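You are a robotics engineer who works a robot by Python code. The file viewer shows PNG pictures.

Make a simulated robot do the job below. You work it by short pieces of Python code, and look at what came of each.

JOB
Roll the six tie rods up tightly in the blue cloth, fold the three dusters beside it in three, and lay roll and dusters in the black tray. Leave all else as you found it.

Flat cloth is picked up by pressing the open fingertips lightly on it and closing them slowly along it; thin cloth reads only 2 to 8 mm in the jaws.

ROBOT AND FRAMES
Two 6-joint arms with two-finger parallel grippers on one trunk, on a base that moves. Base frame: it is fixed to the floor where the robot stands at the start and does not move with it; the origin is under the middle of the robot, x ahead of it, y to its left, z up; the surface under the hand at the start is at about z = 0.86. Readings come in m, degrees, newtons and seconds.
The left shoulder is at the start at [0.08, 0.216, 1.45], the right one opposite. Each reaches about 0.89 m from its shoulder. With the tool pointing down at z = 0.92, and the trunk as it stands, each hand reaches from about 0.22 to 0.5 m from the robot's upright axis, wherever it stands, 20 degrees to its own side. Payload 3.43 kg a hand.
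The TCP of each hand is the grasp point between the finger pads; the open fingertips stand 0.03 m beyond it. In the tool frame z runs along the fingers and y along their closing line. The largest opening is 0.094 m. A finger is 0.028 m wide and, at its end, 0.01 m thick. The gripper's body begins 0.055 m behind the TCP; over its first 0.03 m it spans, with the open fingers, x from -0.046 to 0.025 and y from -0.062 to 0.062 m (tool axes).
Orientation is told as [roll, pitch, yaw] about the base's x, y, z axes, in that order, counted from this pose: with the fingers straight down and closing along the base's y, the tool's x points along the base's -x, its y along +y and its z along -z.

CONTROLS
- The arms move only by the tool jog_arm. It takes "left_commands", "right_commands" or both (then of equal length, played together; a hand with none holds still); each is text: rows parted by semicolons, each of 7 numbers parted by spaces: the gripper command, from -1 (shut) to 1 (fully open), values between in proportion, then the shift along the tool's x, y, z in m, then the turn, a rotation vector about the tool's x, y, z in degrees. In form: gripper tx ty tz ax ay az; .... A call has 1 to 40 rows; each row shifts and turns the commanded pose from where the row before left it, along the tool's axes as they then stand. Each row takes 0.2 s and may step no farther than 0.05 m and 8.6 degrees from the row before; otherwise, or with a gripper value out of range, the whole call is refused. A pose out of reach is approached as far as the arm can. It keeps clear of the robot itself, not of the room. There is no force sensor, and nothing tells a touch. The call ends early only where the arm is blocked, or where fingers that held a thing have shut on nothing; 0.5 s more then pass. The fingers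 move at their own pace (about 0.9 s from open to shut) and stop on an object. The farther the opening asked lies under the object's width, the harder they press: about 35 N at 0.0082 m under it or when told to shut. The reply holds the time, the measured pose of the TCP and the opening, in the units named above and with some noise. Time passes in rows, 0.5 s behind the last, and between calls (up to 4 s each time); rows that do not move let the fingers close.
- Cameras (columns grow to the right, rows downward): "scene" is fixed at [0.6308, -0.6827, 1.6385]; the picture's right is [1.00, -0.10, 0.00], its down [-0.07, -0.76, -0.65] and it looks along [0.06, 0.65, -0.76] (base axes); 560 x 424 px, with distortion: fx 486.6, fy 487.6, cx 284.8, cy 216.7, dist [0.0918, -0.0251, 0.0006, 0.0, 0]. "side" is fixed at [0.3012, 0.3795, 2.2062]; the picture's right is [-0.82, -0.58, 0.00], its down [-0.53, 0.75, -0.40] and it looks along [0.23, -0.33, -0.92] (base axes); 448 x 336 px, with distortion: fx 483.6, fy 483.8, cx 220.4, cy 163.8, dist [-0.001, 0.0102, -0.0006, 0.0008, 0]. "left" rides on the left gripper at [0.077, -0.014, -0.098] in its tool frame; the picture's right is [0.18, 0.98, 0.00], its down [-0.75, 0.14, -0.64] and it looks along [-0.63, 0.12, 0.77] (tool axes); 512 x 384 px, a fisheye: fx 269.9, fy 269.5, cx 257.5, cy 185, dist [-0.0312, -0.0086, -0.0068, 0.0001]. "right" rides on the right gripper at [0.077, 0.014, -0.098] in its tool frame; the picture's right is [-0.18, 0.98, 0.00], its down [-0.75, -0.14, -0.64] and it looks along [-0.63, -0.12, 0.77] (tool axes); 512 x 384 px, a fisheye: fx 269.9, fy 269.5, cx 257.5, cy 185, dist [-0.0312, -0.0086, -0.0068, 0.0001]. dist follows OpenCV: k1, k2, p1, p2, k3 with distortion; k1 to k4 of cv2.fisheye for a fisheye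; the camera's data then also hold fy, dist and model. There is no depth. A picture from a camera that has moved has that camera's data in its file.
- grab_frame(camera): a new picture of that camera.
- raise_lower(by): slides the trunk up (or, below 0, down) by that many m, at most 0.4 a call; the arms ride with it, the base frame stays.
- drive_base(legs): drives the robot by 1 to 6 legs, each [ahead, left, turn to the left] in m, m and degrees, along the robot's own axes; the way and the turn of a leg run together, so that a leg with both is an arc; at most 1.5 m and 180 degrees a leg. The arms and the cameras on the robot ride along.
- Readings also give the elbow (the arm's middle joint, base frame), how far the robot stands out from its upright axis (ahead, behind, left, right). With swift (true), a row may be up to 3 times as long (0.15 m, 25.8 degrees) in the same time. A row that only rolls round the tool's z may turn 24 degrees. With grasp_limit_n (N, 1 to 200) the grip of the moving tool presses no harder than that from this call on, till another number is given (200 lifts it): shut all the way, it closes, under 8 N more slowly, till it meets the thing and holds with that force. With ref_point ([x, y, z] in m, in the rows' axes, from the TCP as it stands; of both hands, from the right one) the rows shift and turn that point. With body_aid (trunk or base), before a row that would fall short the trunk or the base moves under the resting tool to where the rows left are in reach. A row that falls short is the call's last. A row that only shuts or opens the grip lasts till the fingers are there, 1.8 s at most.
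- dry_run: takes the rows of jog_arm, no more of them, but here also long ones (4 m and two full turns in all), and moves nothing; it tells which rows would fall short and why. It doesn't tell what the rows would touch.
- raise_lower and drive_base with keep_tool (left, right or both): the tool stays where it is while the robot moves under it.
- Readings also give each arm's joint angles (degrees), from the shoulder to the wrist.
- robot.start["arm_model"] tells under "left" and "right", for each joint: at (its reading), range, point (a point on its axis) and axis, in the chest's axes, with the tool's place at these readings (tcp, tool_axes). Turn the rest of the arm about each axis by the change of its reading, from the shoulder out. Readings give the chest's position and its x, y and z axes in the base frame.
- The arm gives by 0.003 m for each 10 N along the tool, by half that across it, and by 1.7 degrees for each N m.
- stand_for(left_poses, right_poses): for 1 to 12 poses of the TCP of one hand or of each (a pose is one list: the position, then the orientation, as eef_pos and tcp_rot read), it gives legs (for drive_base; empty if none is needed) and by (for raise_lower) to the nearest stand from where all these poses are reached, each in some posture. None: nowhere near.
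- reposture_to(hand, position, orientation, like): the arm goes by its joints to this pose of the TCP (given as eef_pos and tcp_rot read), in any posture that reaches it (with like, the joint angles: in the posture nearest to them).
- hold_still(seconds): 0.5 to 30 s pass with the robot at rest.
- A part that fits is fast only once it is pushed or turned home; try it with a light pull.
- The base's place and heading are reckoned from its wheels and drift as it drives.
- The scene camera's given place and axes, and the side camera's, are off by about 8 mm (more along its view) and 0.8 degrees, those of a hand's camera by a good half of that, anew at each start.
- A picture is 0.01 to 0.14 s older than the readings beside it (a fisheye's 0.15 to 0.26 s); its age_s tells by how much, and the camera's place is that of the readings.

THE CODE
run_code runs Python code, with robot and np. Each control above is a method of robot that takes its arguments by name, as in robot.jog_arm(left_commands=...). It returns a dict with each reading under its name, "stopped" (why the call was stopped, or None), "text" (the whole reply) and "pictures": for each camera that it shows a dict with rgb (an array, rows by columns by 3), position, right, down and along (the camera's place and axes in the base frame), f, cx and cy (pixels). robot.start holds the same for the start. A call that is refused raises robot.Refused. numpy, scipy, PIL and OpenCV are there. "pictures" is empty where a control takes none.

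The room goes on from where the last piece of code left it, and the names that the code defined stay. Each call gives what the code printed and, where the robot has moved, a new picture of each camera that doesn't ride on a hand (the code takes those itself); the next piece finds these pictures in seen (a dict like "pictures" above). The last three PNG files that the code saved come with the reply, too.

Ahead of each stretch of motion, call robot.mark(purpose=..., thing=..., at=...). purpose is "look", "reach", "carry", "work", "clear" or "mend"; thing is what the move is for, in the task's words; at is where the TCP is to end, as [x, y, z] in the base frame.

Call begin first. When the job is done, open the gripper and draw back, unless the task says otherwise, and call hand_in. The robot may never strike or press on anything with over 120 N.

Request:
begin()

```text
The code runs in /workdir/runs/start0.
time: 0.0
left_eef_pos: [0.5433, 0.1483, 1.0148]
left_tcp_rot: [0.0, 0.0, 0.0]
left_width: 0.0939
left_joint angles: [-8.3, 20.7, 0.0, 93.4, 0.0, -114.1, 8.2]
left_elbow: [0.241, 0.192, 1.124]
right_eef_pos: [0.5792, -0.2808, 1.0116]
right_tcp_rot: [0.0, 0.0, 0.0]
right_width: 0.0939
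right_joint angles: [7.4, 26.1, 0.0, 84.3, 0.0, -110.4, -7.5]
right_elbow: [0.271, -0.241, 1.141]
trunk travel left (down, up): [-0.781, 0.059]
robot x, y, heading: [0.0001, -0.0009, -0.1]
stands out: [0.62, 0.33, 0.3, 0.34]
chest position: [0.0004, 0.0, 1.4498]
chest axes: [[1.0, 0.0, -0.0003], [0.0, 1.0, 0.0], [0.0003, 0.0, 1.0]]
at 0 s; pictures: scene, side
```

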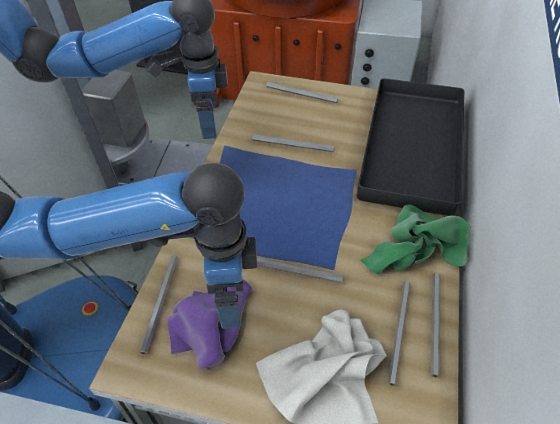

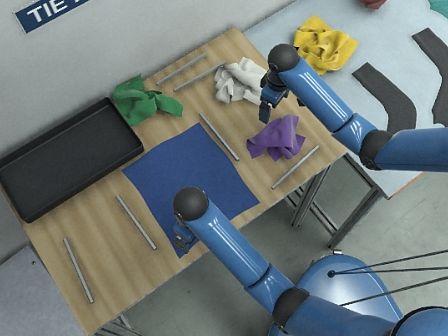

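```python
import cv2, json
from PIL import Image
print(robot.start.keys())
print({k:v for k,v in robot.start.items() if k not in ('pictures','text')})
def save(img,name,s=1,crop=None):
    a=np.asarray(img)
    if crop is not None:
        x0,y0,x1,y1=crop; a=a[y0:y1,x0:x1]
    if s!=1: a=cv2.resize(a,None,fx=s,fy=s,interpolation=cv2.INTER_CUBIC)
    Image.fromarray(a).save(name)
P={}
for c in ['scene','side','left','right']:
    r=robot.grab_frame(camera=c)
    P[c]=r['pictures'][c]
    print(c,{k:v for k,v in P[c].items() if k!='rgb'})
save(P['scene']['rgb'],'scene.png',2.5)
save(P['side']['rgb'],'side.png',3)
save(np.hstack([P['left']['rgb'],P['right']['rgb']]),'hands.png',1.8)
```

```text
dict_keys(['stopped', 'text', 'time', 'left_eef_pos', 'left_tcp_rot', 'left_width', 'left_joint angles', 'left_elbow', 'right_eef_pos', 'right_tcp_rot', 'right_width', 'right_joint angles', 'right_elbow', 'trunk travel left (down, up)', 'robot x, y, heading', 'stands out', 'chest position', 'chest axes', 'pictures', 'arm_model'])
{'stopped': None, 'time': 0.0, 'left_eef_pos': [0.5433, 0.1483, 1.0148], 'left_tcp_rot': [0.0, 0.0, 0.0], 'left_width': 0.0939, 'left_joint angles': [-8.3, 20.7, 0.0, 93.4, 0.0, -114.1, 8.2], 'left_elbow': [0.241, 0.192, 1.124], 'right_eef_pos': [0.5792, -0.2808, 1.0116], 'right_tcp_rot': [0.0, 0.0, 0.0], 'right_width': 0.0939, 'right_joint angles': [7.4, 26.1, 0.0, 84.3, 0.0, -110.4, -7.5], 'right_elbow': [0.271, -0.241, 1.141], 'trunk travel left (down, up)': [-0.781, 0.059], 'robot x, y, heading': [0.0001, -0.0009, -0.1], 'stands out': [0.62, 0.33, 0.3, 0.34], 'chest position': [0.0004, 0.0, 1.4498], 'chest axes': [[1.0, 0.0, -0.0003], [0.0, 1.0, 0.0], [0.0003, 0.0, 1.0]], 'arm_model': {'left': {'at': [-8.27, 20.74, 0.0, 93.37, -0.01, -114.11, 8.24], 'range':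 [[-107.0, 107.0], [-66.0, 124.0], [0.0, 0.0], [2.0, 147.0], [-164.0, 164.0], [-115.0, 115.0], [-172.0, 172.0]], 'point': [[0.0796, 0.2157, 0.1021], [0.0796, 0.2157, 0.0002], [0.1177, 0.2101, -0.1015], [0.2409, 0.1922, -0.3256], [0.3477, 0.1767, -0.3178], [0.5427, 0.1483, -0.2296], [0.5427, 0.1483, -0.2996]], 'axis': [[-0.0003, 0.0, 1.0], [-0.1439, -0.9896, 0.0], [0.0, 0.0, 0.0], [-0.1439, -0.9896, 0.0], [-0.9032, 0.1313, -0.4087], [-0.1438, -0.9896, -0.0001], [-0.0002, -0.0001, 1.0]], 'slides': [False, False, False, False, False, False, False], 'tcp': [0.5428, 0.1484, -0.4346], 'tool_axes': [[-1.0, 0.0005, -0.0002], [0.0005, 1.0, 0.0001], [0.0002, 0.0001, -1.0]]}, 'right': {'at': [7.43, 26.1, 0.0, 84.32, 0.0, -110.44, -7.45], 'range': [[-107.0, 107.0], [-66.0, 124.0], [0.0, 0.0], [2.0, 147.0], [-164.0, 164.0], [-115.0, 115.0], [-172.0, 172.0]], 'point': [[0.0796, -0.2156, 0.1021], [0.0796, -0.2156, 0.0002], [0.1271, -0.2218, -0.0974], [0.2708, -0.2405, -0.3089], [0.378, -0.2545, -0.3081], [0.5787, -0.2807, -0.2327], [0.5787, -0.2807, -0.3027]], 'axis': [[0.0003, 0.0, -1.0], [-0.1294, -0.9916, 0.0], [0.0, 0.0, 0.0], [-0.1294, -0.9916, 0.0], [0.9292, -0.1212, 0.3491], [-0.1294, -0.9916, 0.0001], [0.0, 0.0, -1.0]], 'slides': [False, False, False, False, False, False, False], 'tcp': [0.5787, -0.2807, -0.4377], 'tool_axes': [[-1.0, -0.0003, 0.0], [-0.0003, 1.0, 0.0], [0.0, 0.0, -1.0]]}}}
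scene {'position': array([ 0.6308, -0.6827,  1.6385]), 'right': array([ 0.9953, -0.097 ,  0.    ]), 'down': array([-0.0737, -0.7567, -0.6496]), 'along': array([ 0.063 ,  0.6465, -0.7603]), 'f': 486.6, 'cx': 284.8, 'cy': 216.7, 'fy': 487.6, 'dist': array([ 0.0918, -0.0251,  0.0006,  0.    ,  0.    ]), 'model': 'radial', 'age_s': 0.084}
side {'position': array([0.3012, 0.3795, 2.2062]), 'right': array([-0.8172, -0.5764,  0.    ]), 'down': array([-0.5282,  0.7487, -0.4006]), 'along': array([ 0.2309, -0.3273, -0.9163]), 'f': 483.6, 'cx': 220.4, 'cy': 163.8, 'fy': 483.8, 'dist': array([-0.001 ,  0.0102, -0.0006,  0.0008,  0.    ]), 'model': 'radial', 'age_s': 0.081}
left {'position': array([0.4667, 0.1339, 1.1125]), 'right': array([-0.1829,  0.9831,  0.0021]), 'down': array([0.7552, 0.1391, 0.6406]), 'along': array([ 0.6295,  0.1187, -0.7679]), 'f': 269.9, 'cx': 257.5, 'cy': 185.0, 'fy': 269.5, 'dist': array([-0.0312, -0.0086, -0.0068,  0.0001]), 'model': 'fisheye', 'age_s': 0.222}
right {'position': array([ 0.5032, -0.2658,  1.1098]), 'right': array([0.1845, 0.9829, 0.0014]), 'down': array([ 0.755 , -0.1426,  0.6401]), 'along': array([ 0.6292, -0.1171, -0.7684]), 'f': 269.9, 'cx': 257.5, 'cy': 185.0, 'fy': 269.5, 'dist': array([-0.0312, -0.0086, -0.0068,  0.0001]), 'model': 'fisheye', 'age_s': 0.206}
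at 0 s; pictures: scene.png, side.png, hands.png
```

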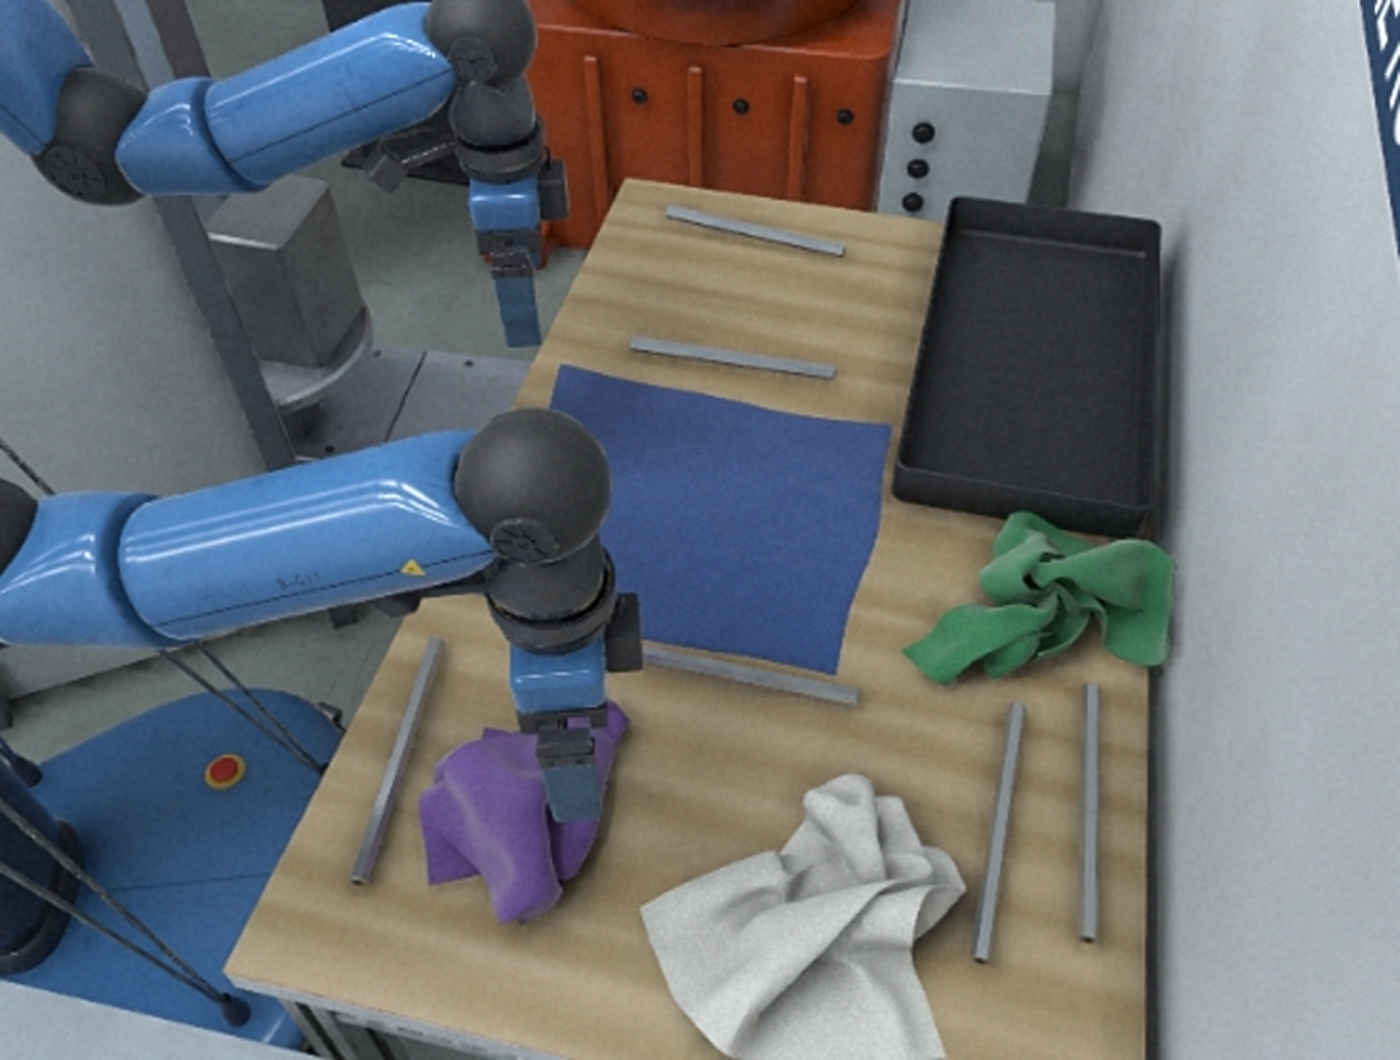

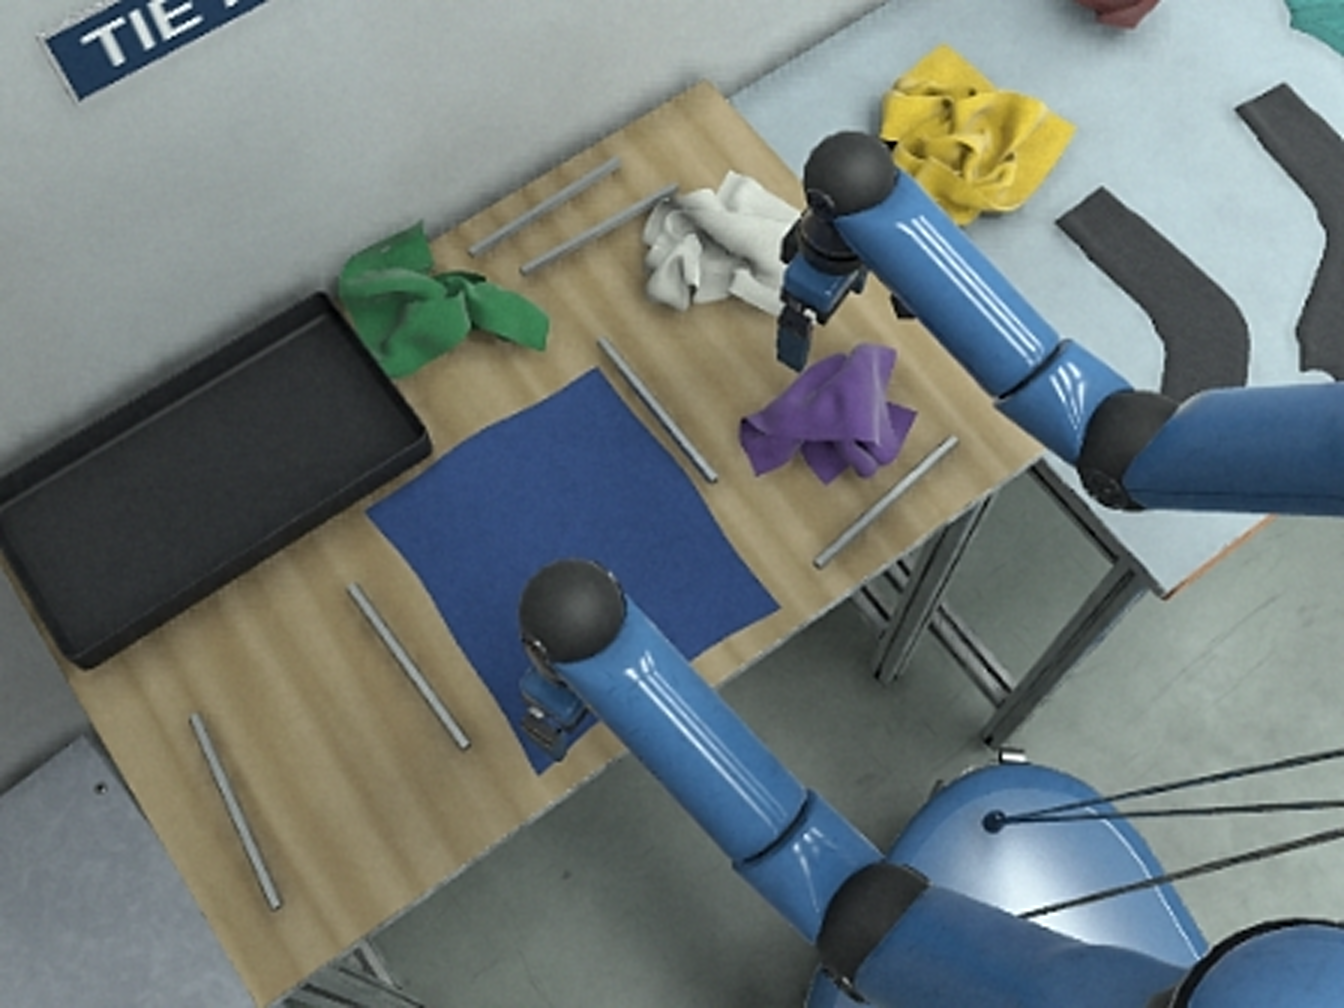

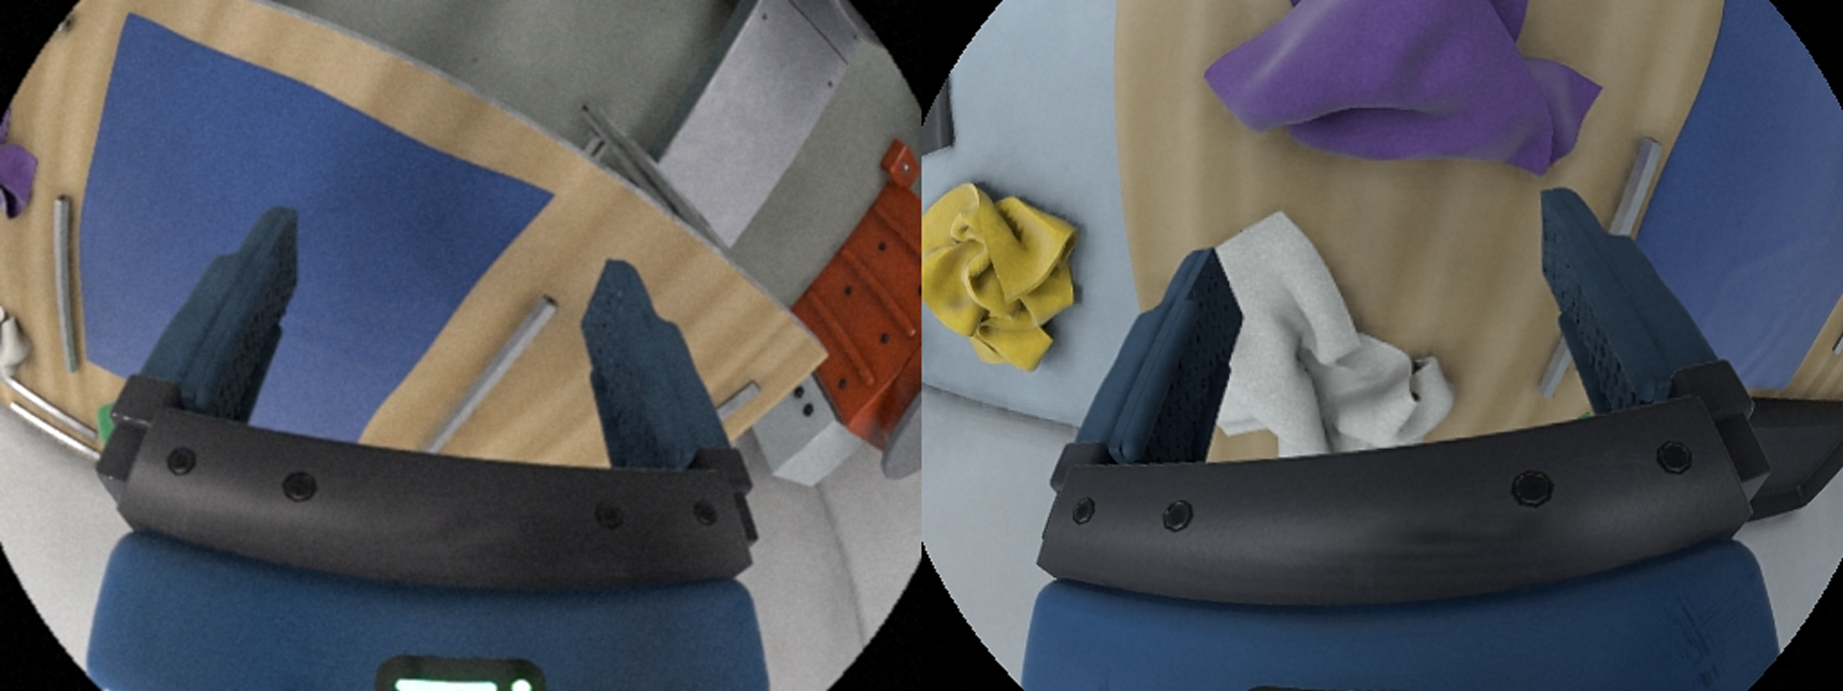

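```python
from scipy.spatial.transform import Rotation as Rot
def proj(cam,X):
    X=np.asarray(X,float); sh=X.shape[:-1]; X=X.reshape(-1,3)
    d=X-np.asarray(cam['position'])
    x=d@np.asarray(cam['right']); y=d@np.asarray(cam['down']); z=d@np.asarray(cam['along'])
    k=np.asarray(cam['dist'])
    if cam['model']=='fisheye':
        r=np.hypot(x,y); th=np.arctan2(r,z)
        td=th*(1+k[0]*th**2+k[1]*th**4+k[2]*th**6+k[3]*th**8)
        s=td/np.maximum(r,1e-9); u=x*s; v=y*s
        bad=th>1.25
    else:
        a=x/z;b=y/z;r2=a*a+b*b
        rad=1+k[0]*r2+k[1]*r2**2+k[4]*r2**3
        u=a*rad+2*k[2]*a*b+k[3]*(r2+2*a*a); v=b*rad+k[2]*(r2+2*b*b)+2*k[3]*a*b
        bad=(z<=0)|(r2>1.2)
    o=np.stack([cam['f']*u+cam['cx'],cam['fy']*v+cam['cy']],-1)
    o[bad]=-1e4
    return o.reshape(sh+(2,))
def ray(cam,uv):
    K=np.array([[cam['f'],0,cam['cx']],[0,cam['fy'],cam['cy']],[0,0,1]])
    p=np.array(uv,float).reshape(-1,1,2)
    if cam['model']=='fisheye': n=cv2.fisheye.undistortPoints(p,K,np.asarray(cam['dist'],float))
    else: n=cv2.undistortPoints(p,K,np.asarray(cam['dist'],float))
    n=n.reshape(-1,2)
    d=n[:,:1]*np.asarray(cam['right'])+n[:,1:]*np.asarray(cam['down'])+np.asarray(cam['along'])
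    d/=np.linalg.norm(d,axis=1,keepdims=True)
    return d[0] if np.ndim(uv)==1 else d
def onz(cam,uv,z=0.86):
    d=ray(cam,uv); p=np.asarray(cam['position'])
    return p+d*((z-p[2])/d[...,2:3])
def tri(obs):
    A=np.zeros((3,3));b=np.zeros(3);L=[]
    for cam,uv in obs:
        d=ray(cam,uv);M=np.eye(3)-np.outer(d,d);A+=M;b+=M@np.asarray(cam['position']);L.append((M,np.asarray(cam['position'])))
    X=np.linalg.solve(A,b)
    return X,[float(np.linalg.norm(M@(X-p))) for M,p in L]
def ortho(cam,z=0.86,xr=(0.35,1.05),yr=(-0.6,0.6),ppm=1200,grid=0.05,lab=True):
    # picture: up = +x, left = +y
    W=int(round((yr[1]-yr[0])*ppm));H=int(round((xr[1]-xr[0])*ppm))
    ys=yr[1]-np.arange(W)/ppm; xs=xr[1]-np.arange(H)/ppm
    X,Y=np.meshgrid(xs,ys,indexing='ij')
    uv=proj(cam,np.stack([X,Y,np.full_like(X,z)],-1)).astype(np.float32)
    im=cv2.remap(np.ascontiguousarray(cam['rgb']),uv[...,0],uv[...,1],cv2.INTER_CUBIC)
    if grid:
        ov=im.copy()
        for x in np.arange(np.ceil(xr[0]/grid-1e-6)*grid,xr[1],grid):
            r=int(round((xr[1]-x)*ppm)); cv2.line(ov,(0,r),(W,r),(255,255,0),1)
        for y in np.arange(np.ceil(yr[0]/grid-1e-6)*grid,yr[1],grid):
            c=int(round((yr[1]-y)*ppm)); cv2.line(ov,(c,0),(c,H),(255,255,0),1)
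        im=cv2.addWeighted(ov,0.3,im,0.7,0)
        for x in np.arange(np.ceil(xr[0]/grid-1e-6)*grid,xr[1],grid):
            r=int(round((xr[1]-x)*ppm)); cv2.putText(im,'%.2f'%x,(2,r-2),0,0.42,(255,40,40),1,cv2.LINE_AA)
        for y in np.arange(np.ceil(yr[0]/grid-1e-6)*grid,yr[1],grid):
            c=int(round((yr[1]-y)*ppm)); cv2.putText(im,'%.2f'%y,(c+2,12),0,0.42,(255,40,40),1,cv2.LINE_AA)
    return im
P0=dict(P)
save(ortho(P['scene']),'o1.png'); save(ortho(P['side']),'o2.png')
a=ortho(P['left']);b=ortho(P['right'])
save(np.hstack([a[:,:840],b[:,840:]]),'o3.png')
```

```text
at 0 s; pictures: o1.png, o2.png, o3.png
```

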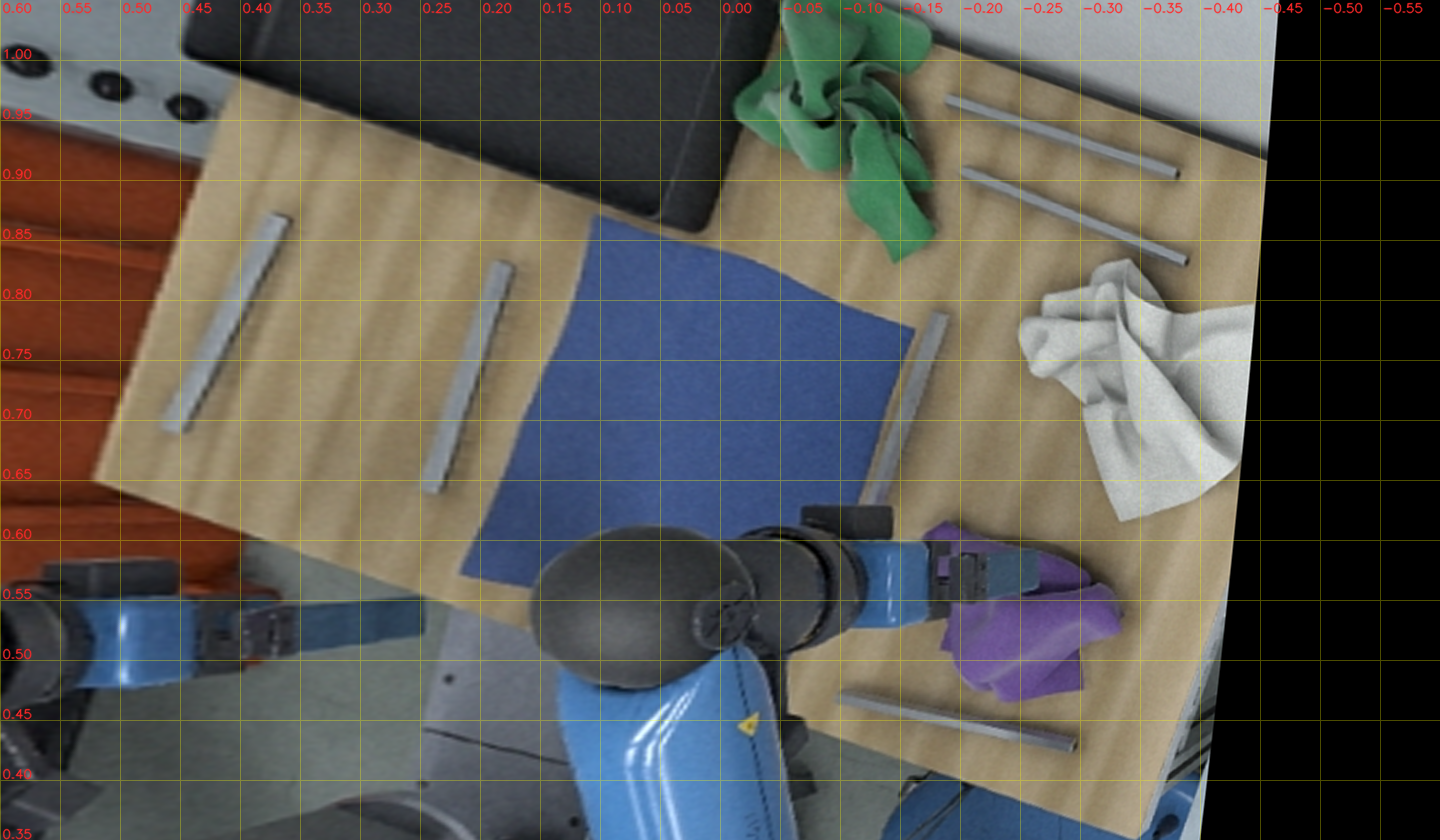

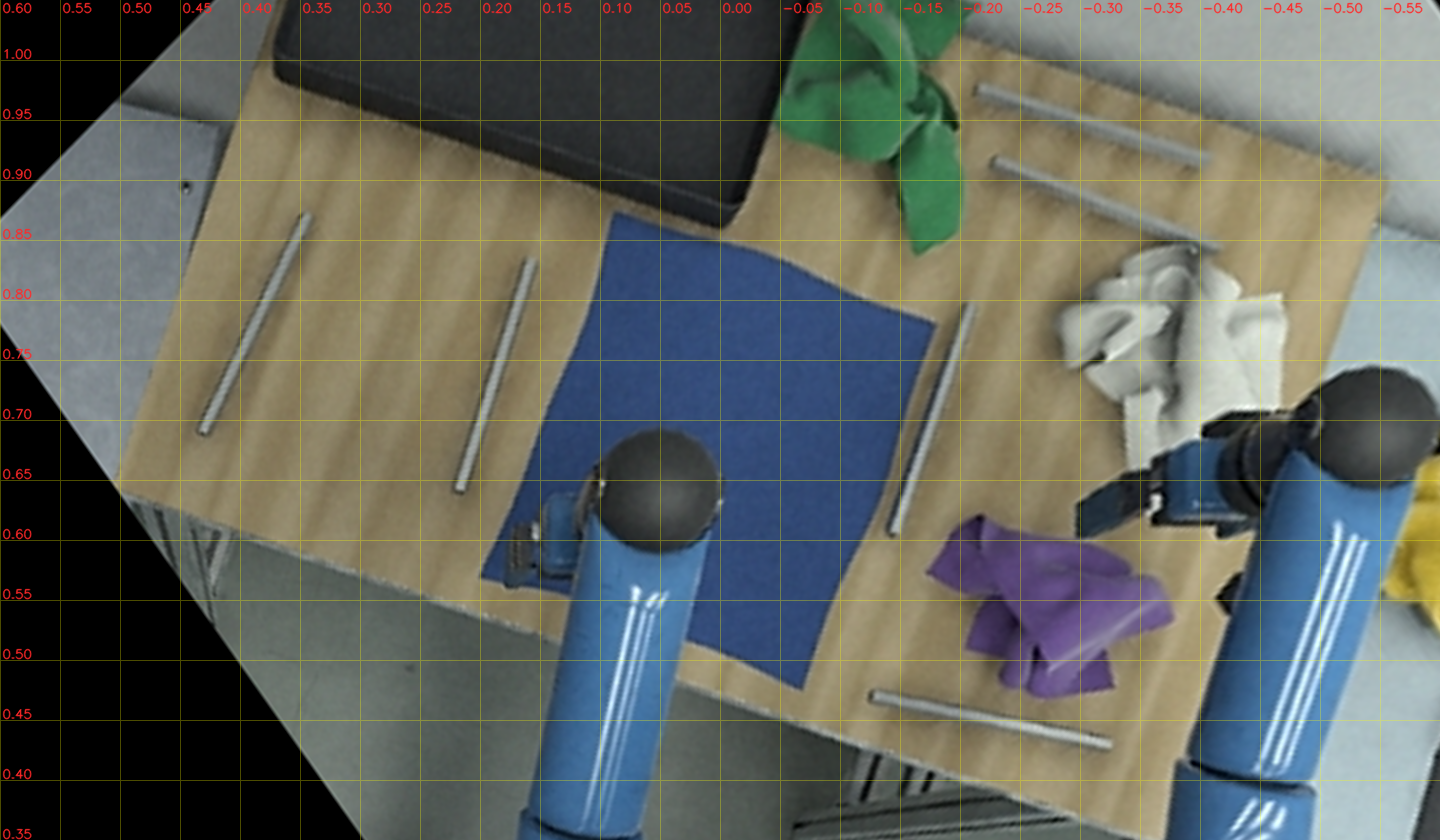

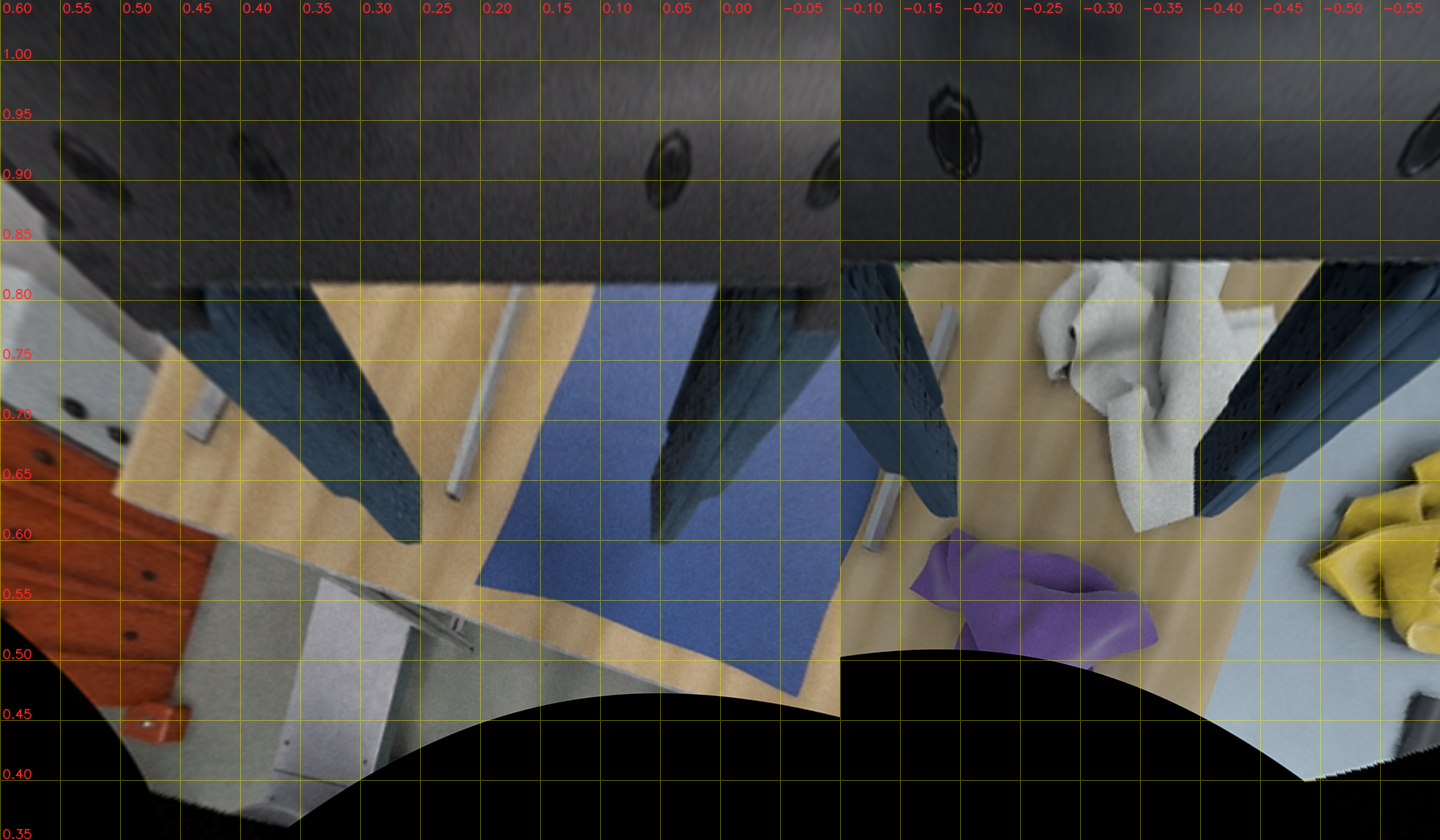

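```python
def avg(c,n=6):
    fr=[robot.grab_frame(camera=c)['pictures'][c] for _ in range(n)]
    p=dict(fr[-1]); p['rgb']=np.clip(np.mean([f['rgb'].astype(float) for f in fr],0)+0.5,0,255).astype(np.uint8)
    for k in ('position','right','down','along'): p[k]=np.mean([f[k] for f in fr],0)
    return p
P0={c:avg(c) for c in ['scene','side','left','right']}
def zoom(cam,crop,s,step=20):
    x0,y0,x1,y1=crop
    a=cv2.resize(cam['rgb'][y0:y1,x0:x1],None,fx=s,fy=s,interpolation=cv2.INTER_CUBIC).copy()
    for x in range((x0//step+1)*step,x1,step):
        c=int((x-x0+0.5)*s); cv2.line(a,(c,0),(c,8),(255,0,0),1); cv2.putText(a,str(x),(c+2,18),0,0.4,(255,0,0),1,cv2.LINE_AA)
    for y in range((y0//step+1)*step,y1,step):
        r=int((y-y0+0.5)*s); cv2.line(a,(0,r),(8,r),(255,0,0),1); cv2.putText(a,str(y),(10,r+4),0,0.4,(255,0,0),1,cv2.LINE_AA)
    return a
save(zoom(P0['scene'],(0,0,560,424),3),'a.png')
save(zoom(P0['side'],(0,0,448,336),4),'b.png')
save(np.hstack([zoom(P0['left'],(0,0,512,270),3)]),'c.png')
print(robot.hold_still.__doc__)
print([m for m in dir(robot) if not m.startswith('_')])
```

```text
None
['Refused', 'start']
at 0 s; pictures: a.png, b.png, c.png
```

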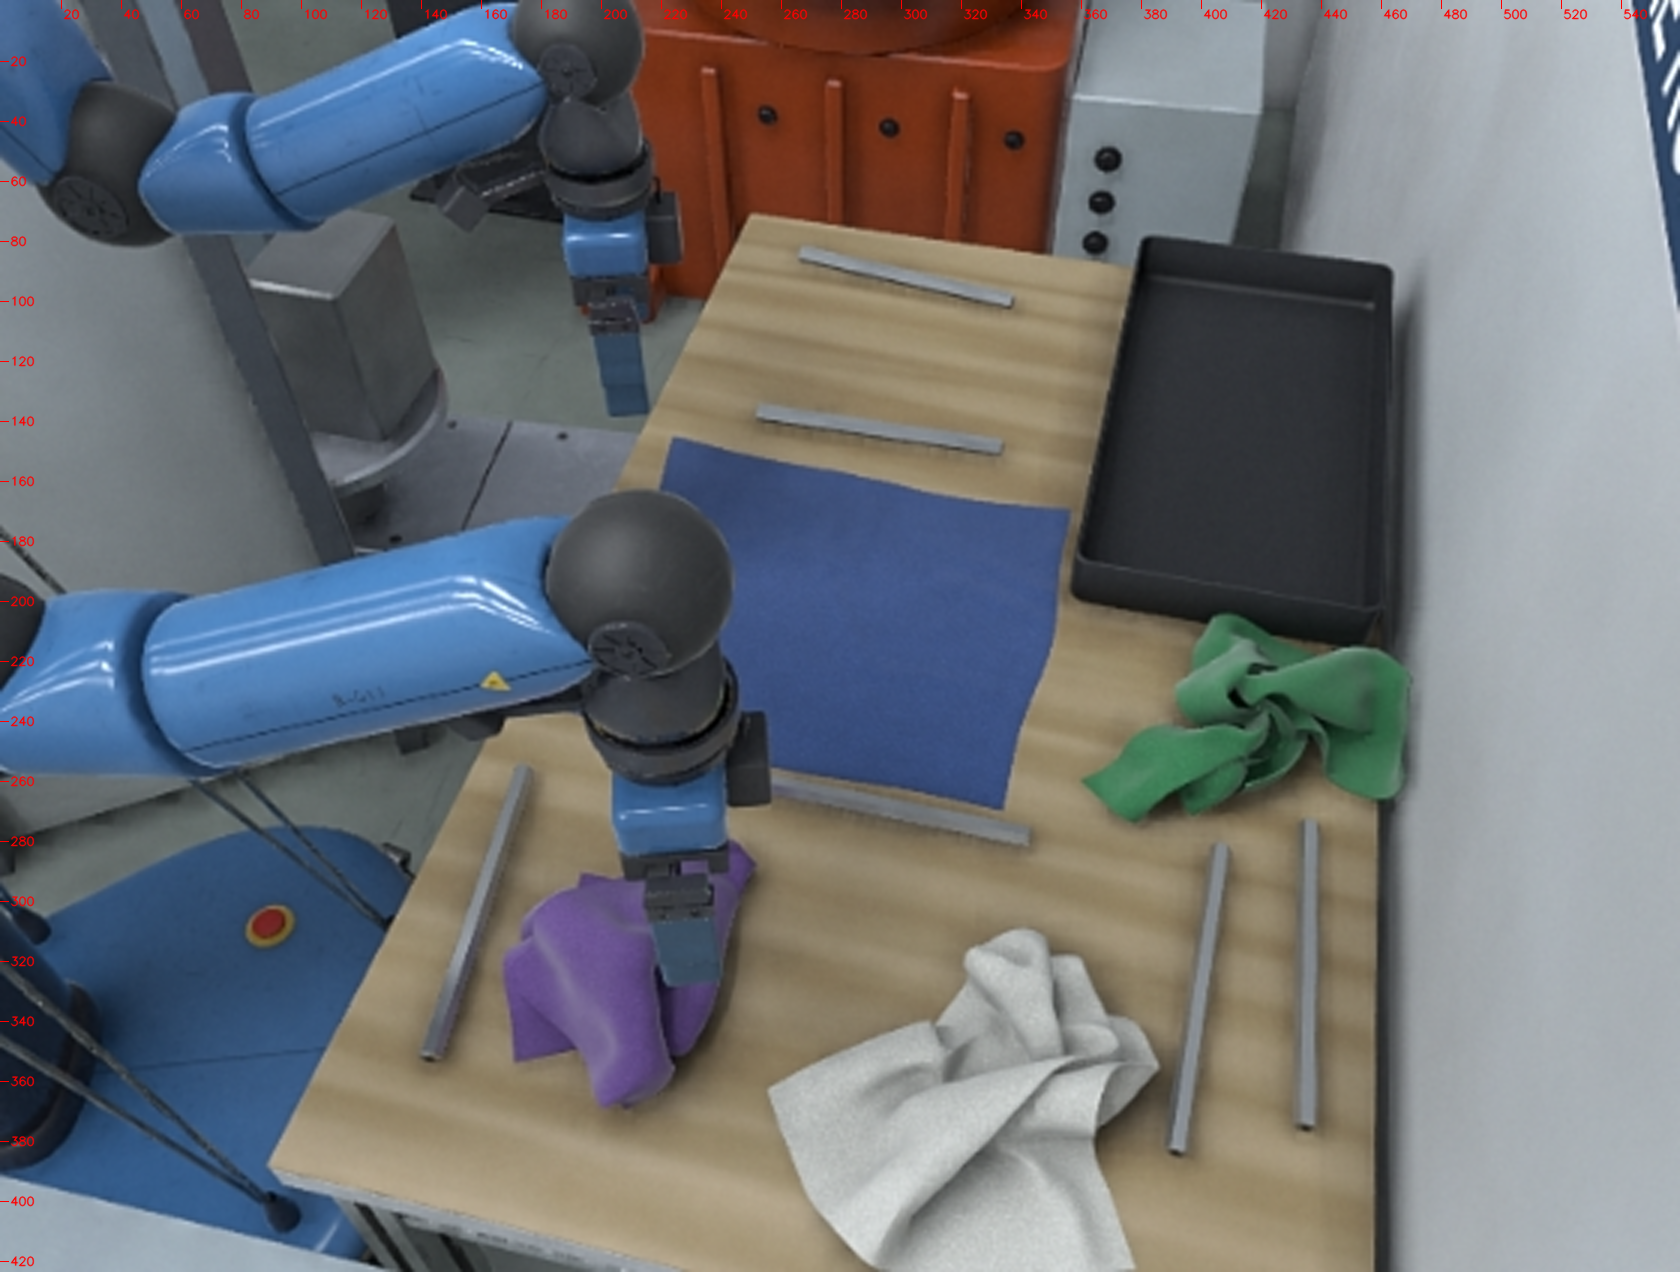

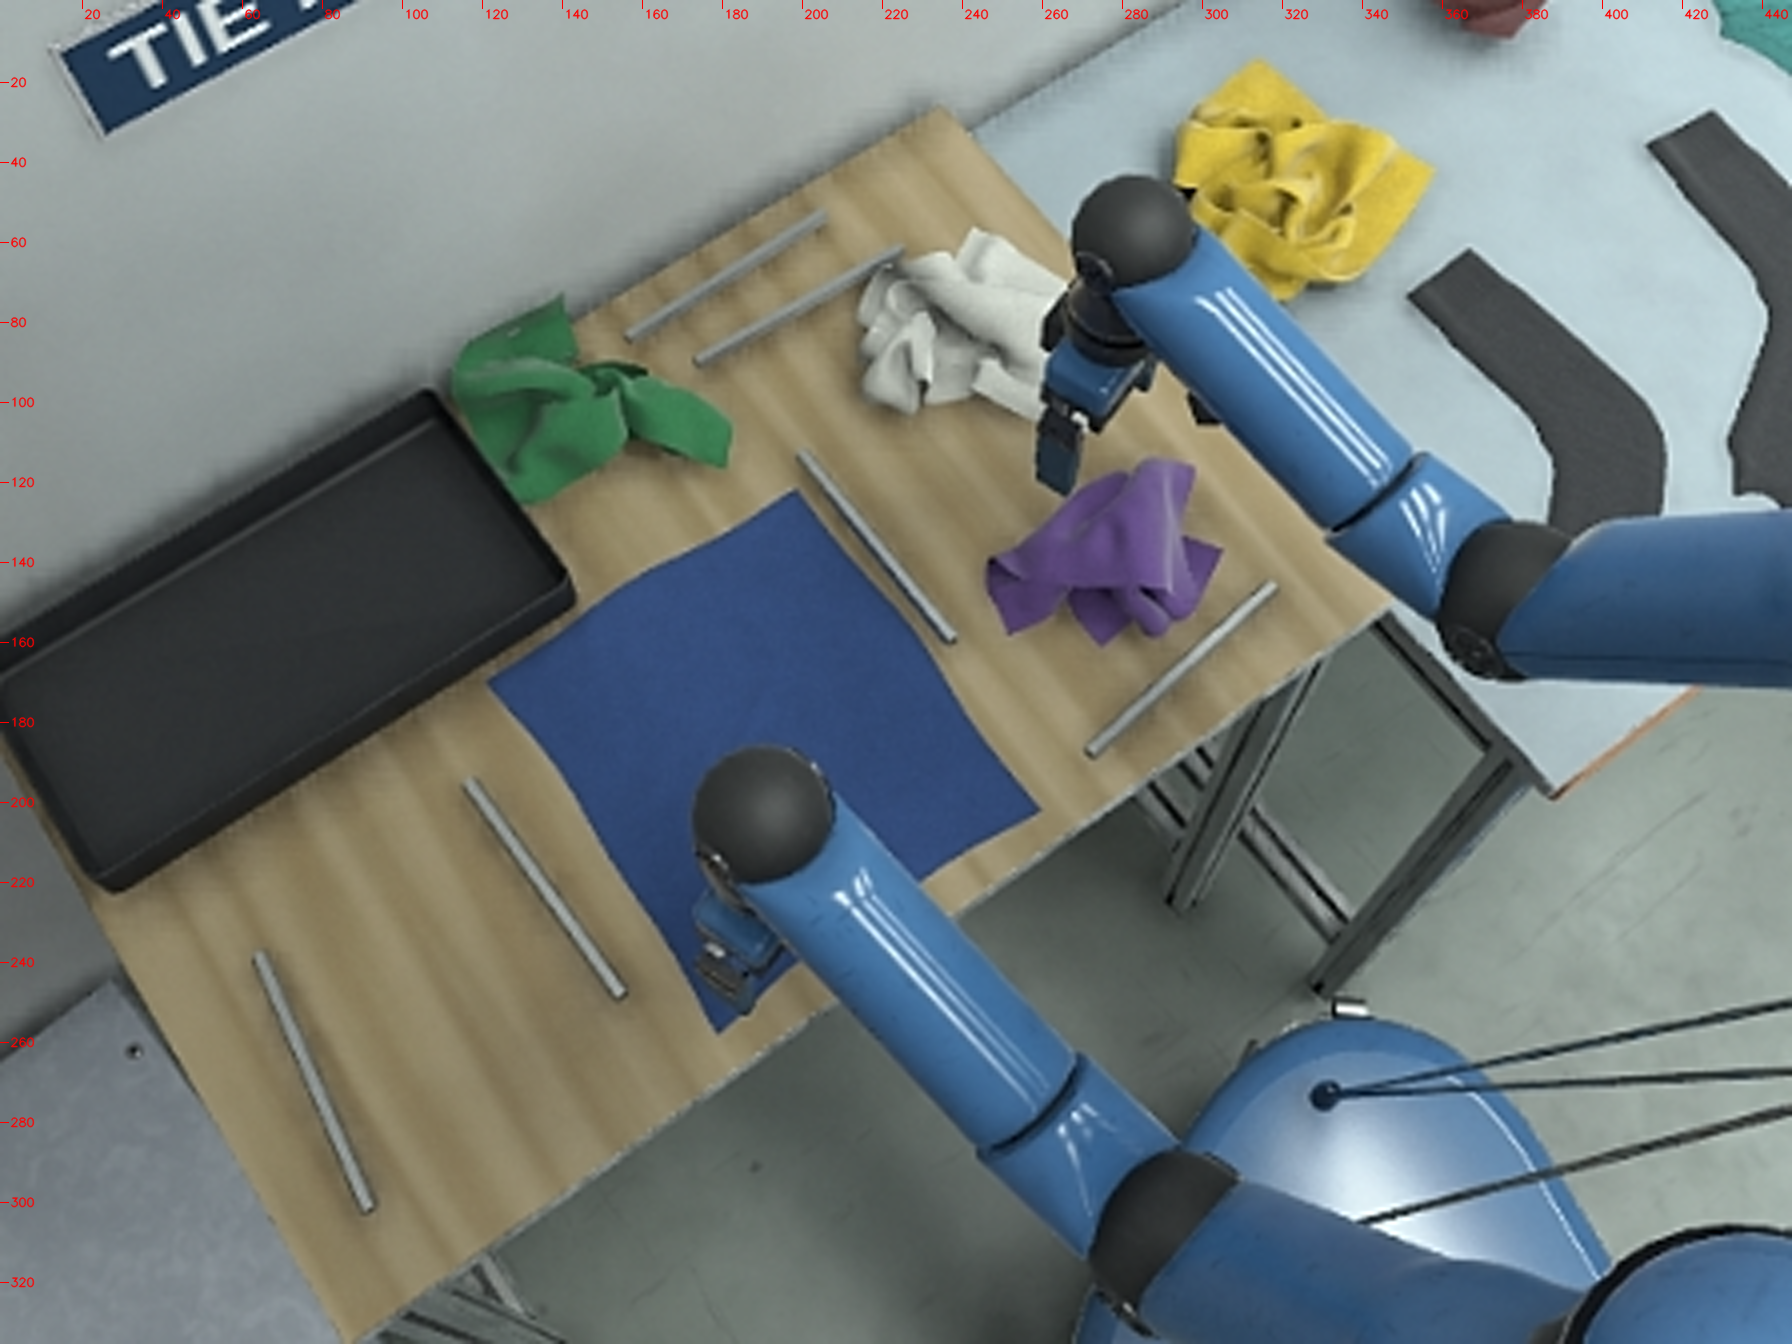

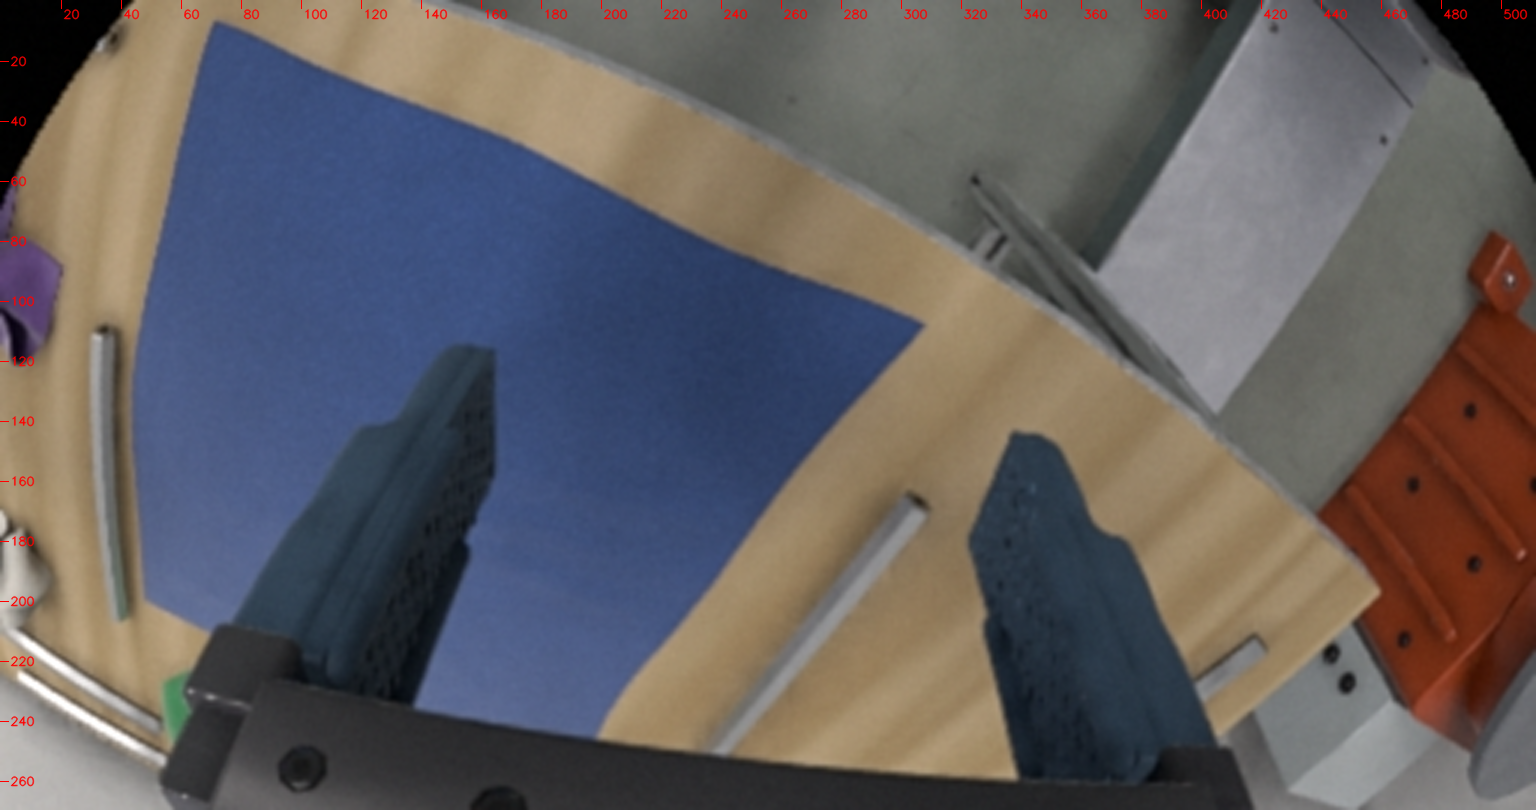

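```python
save(zoom(P0['right'],(0,0,512,280),3),'c.png')
```

```text
at 0 s; pictures: c.png
```

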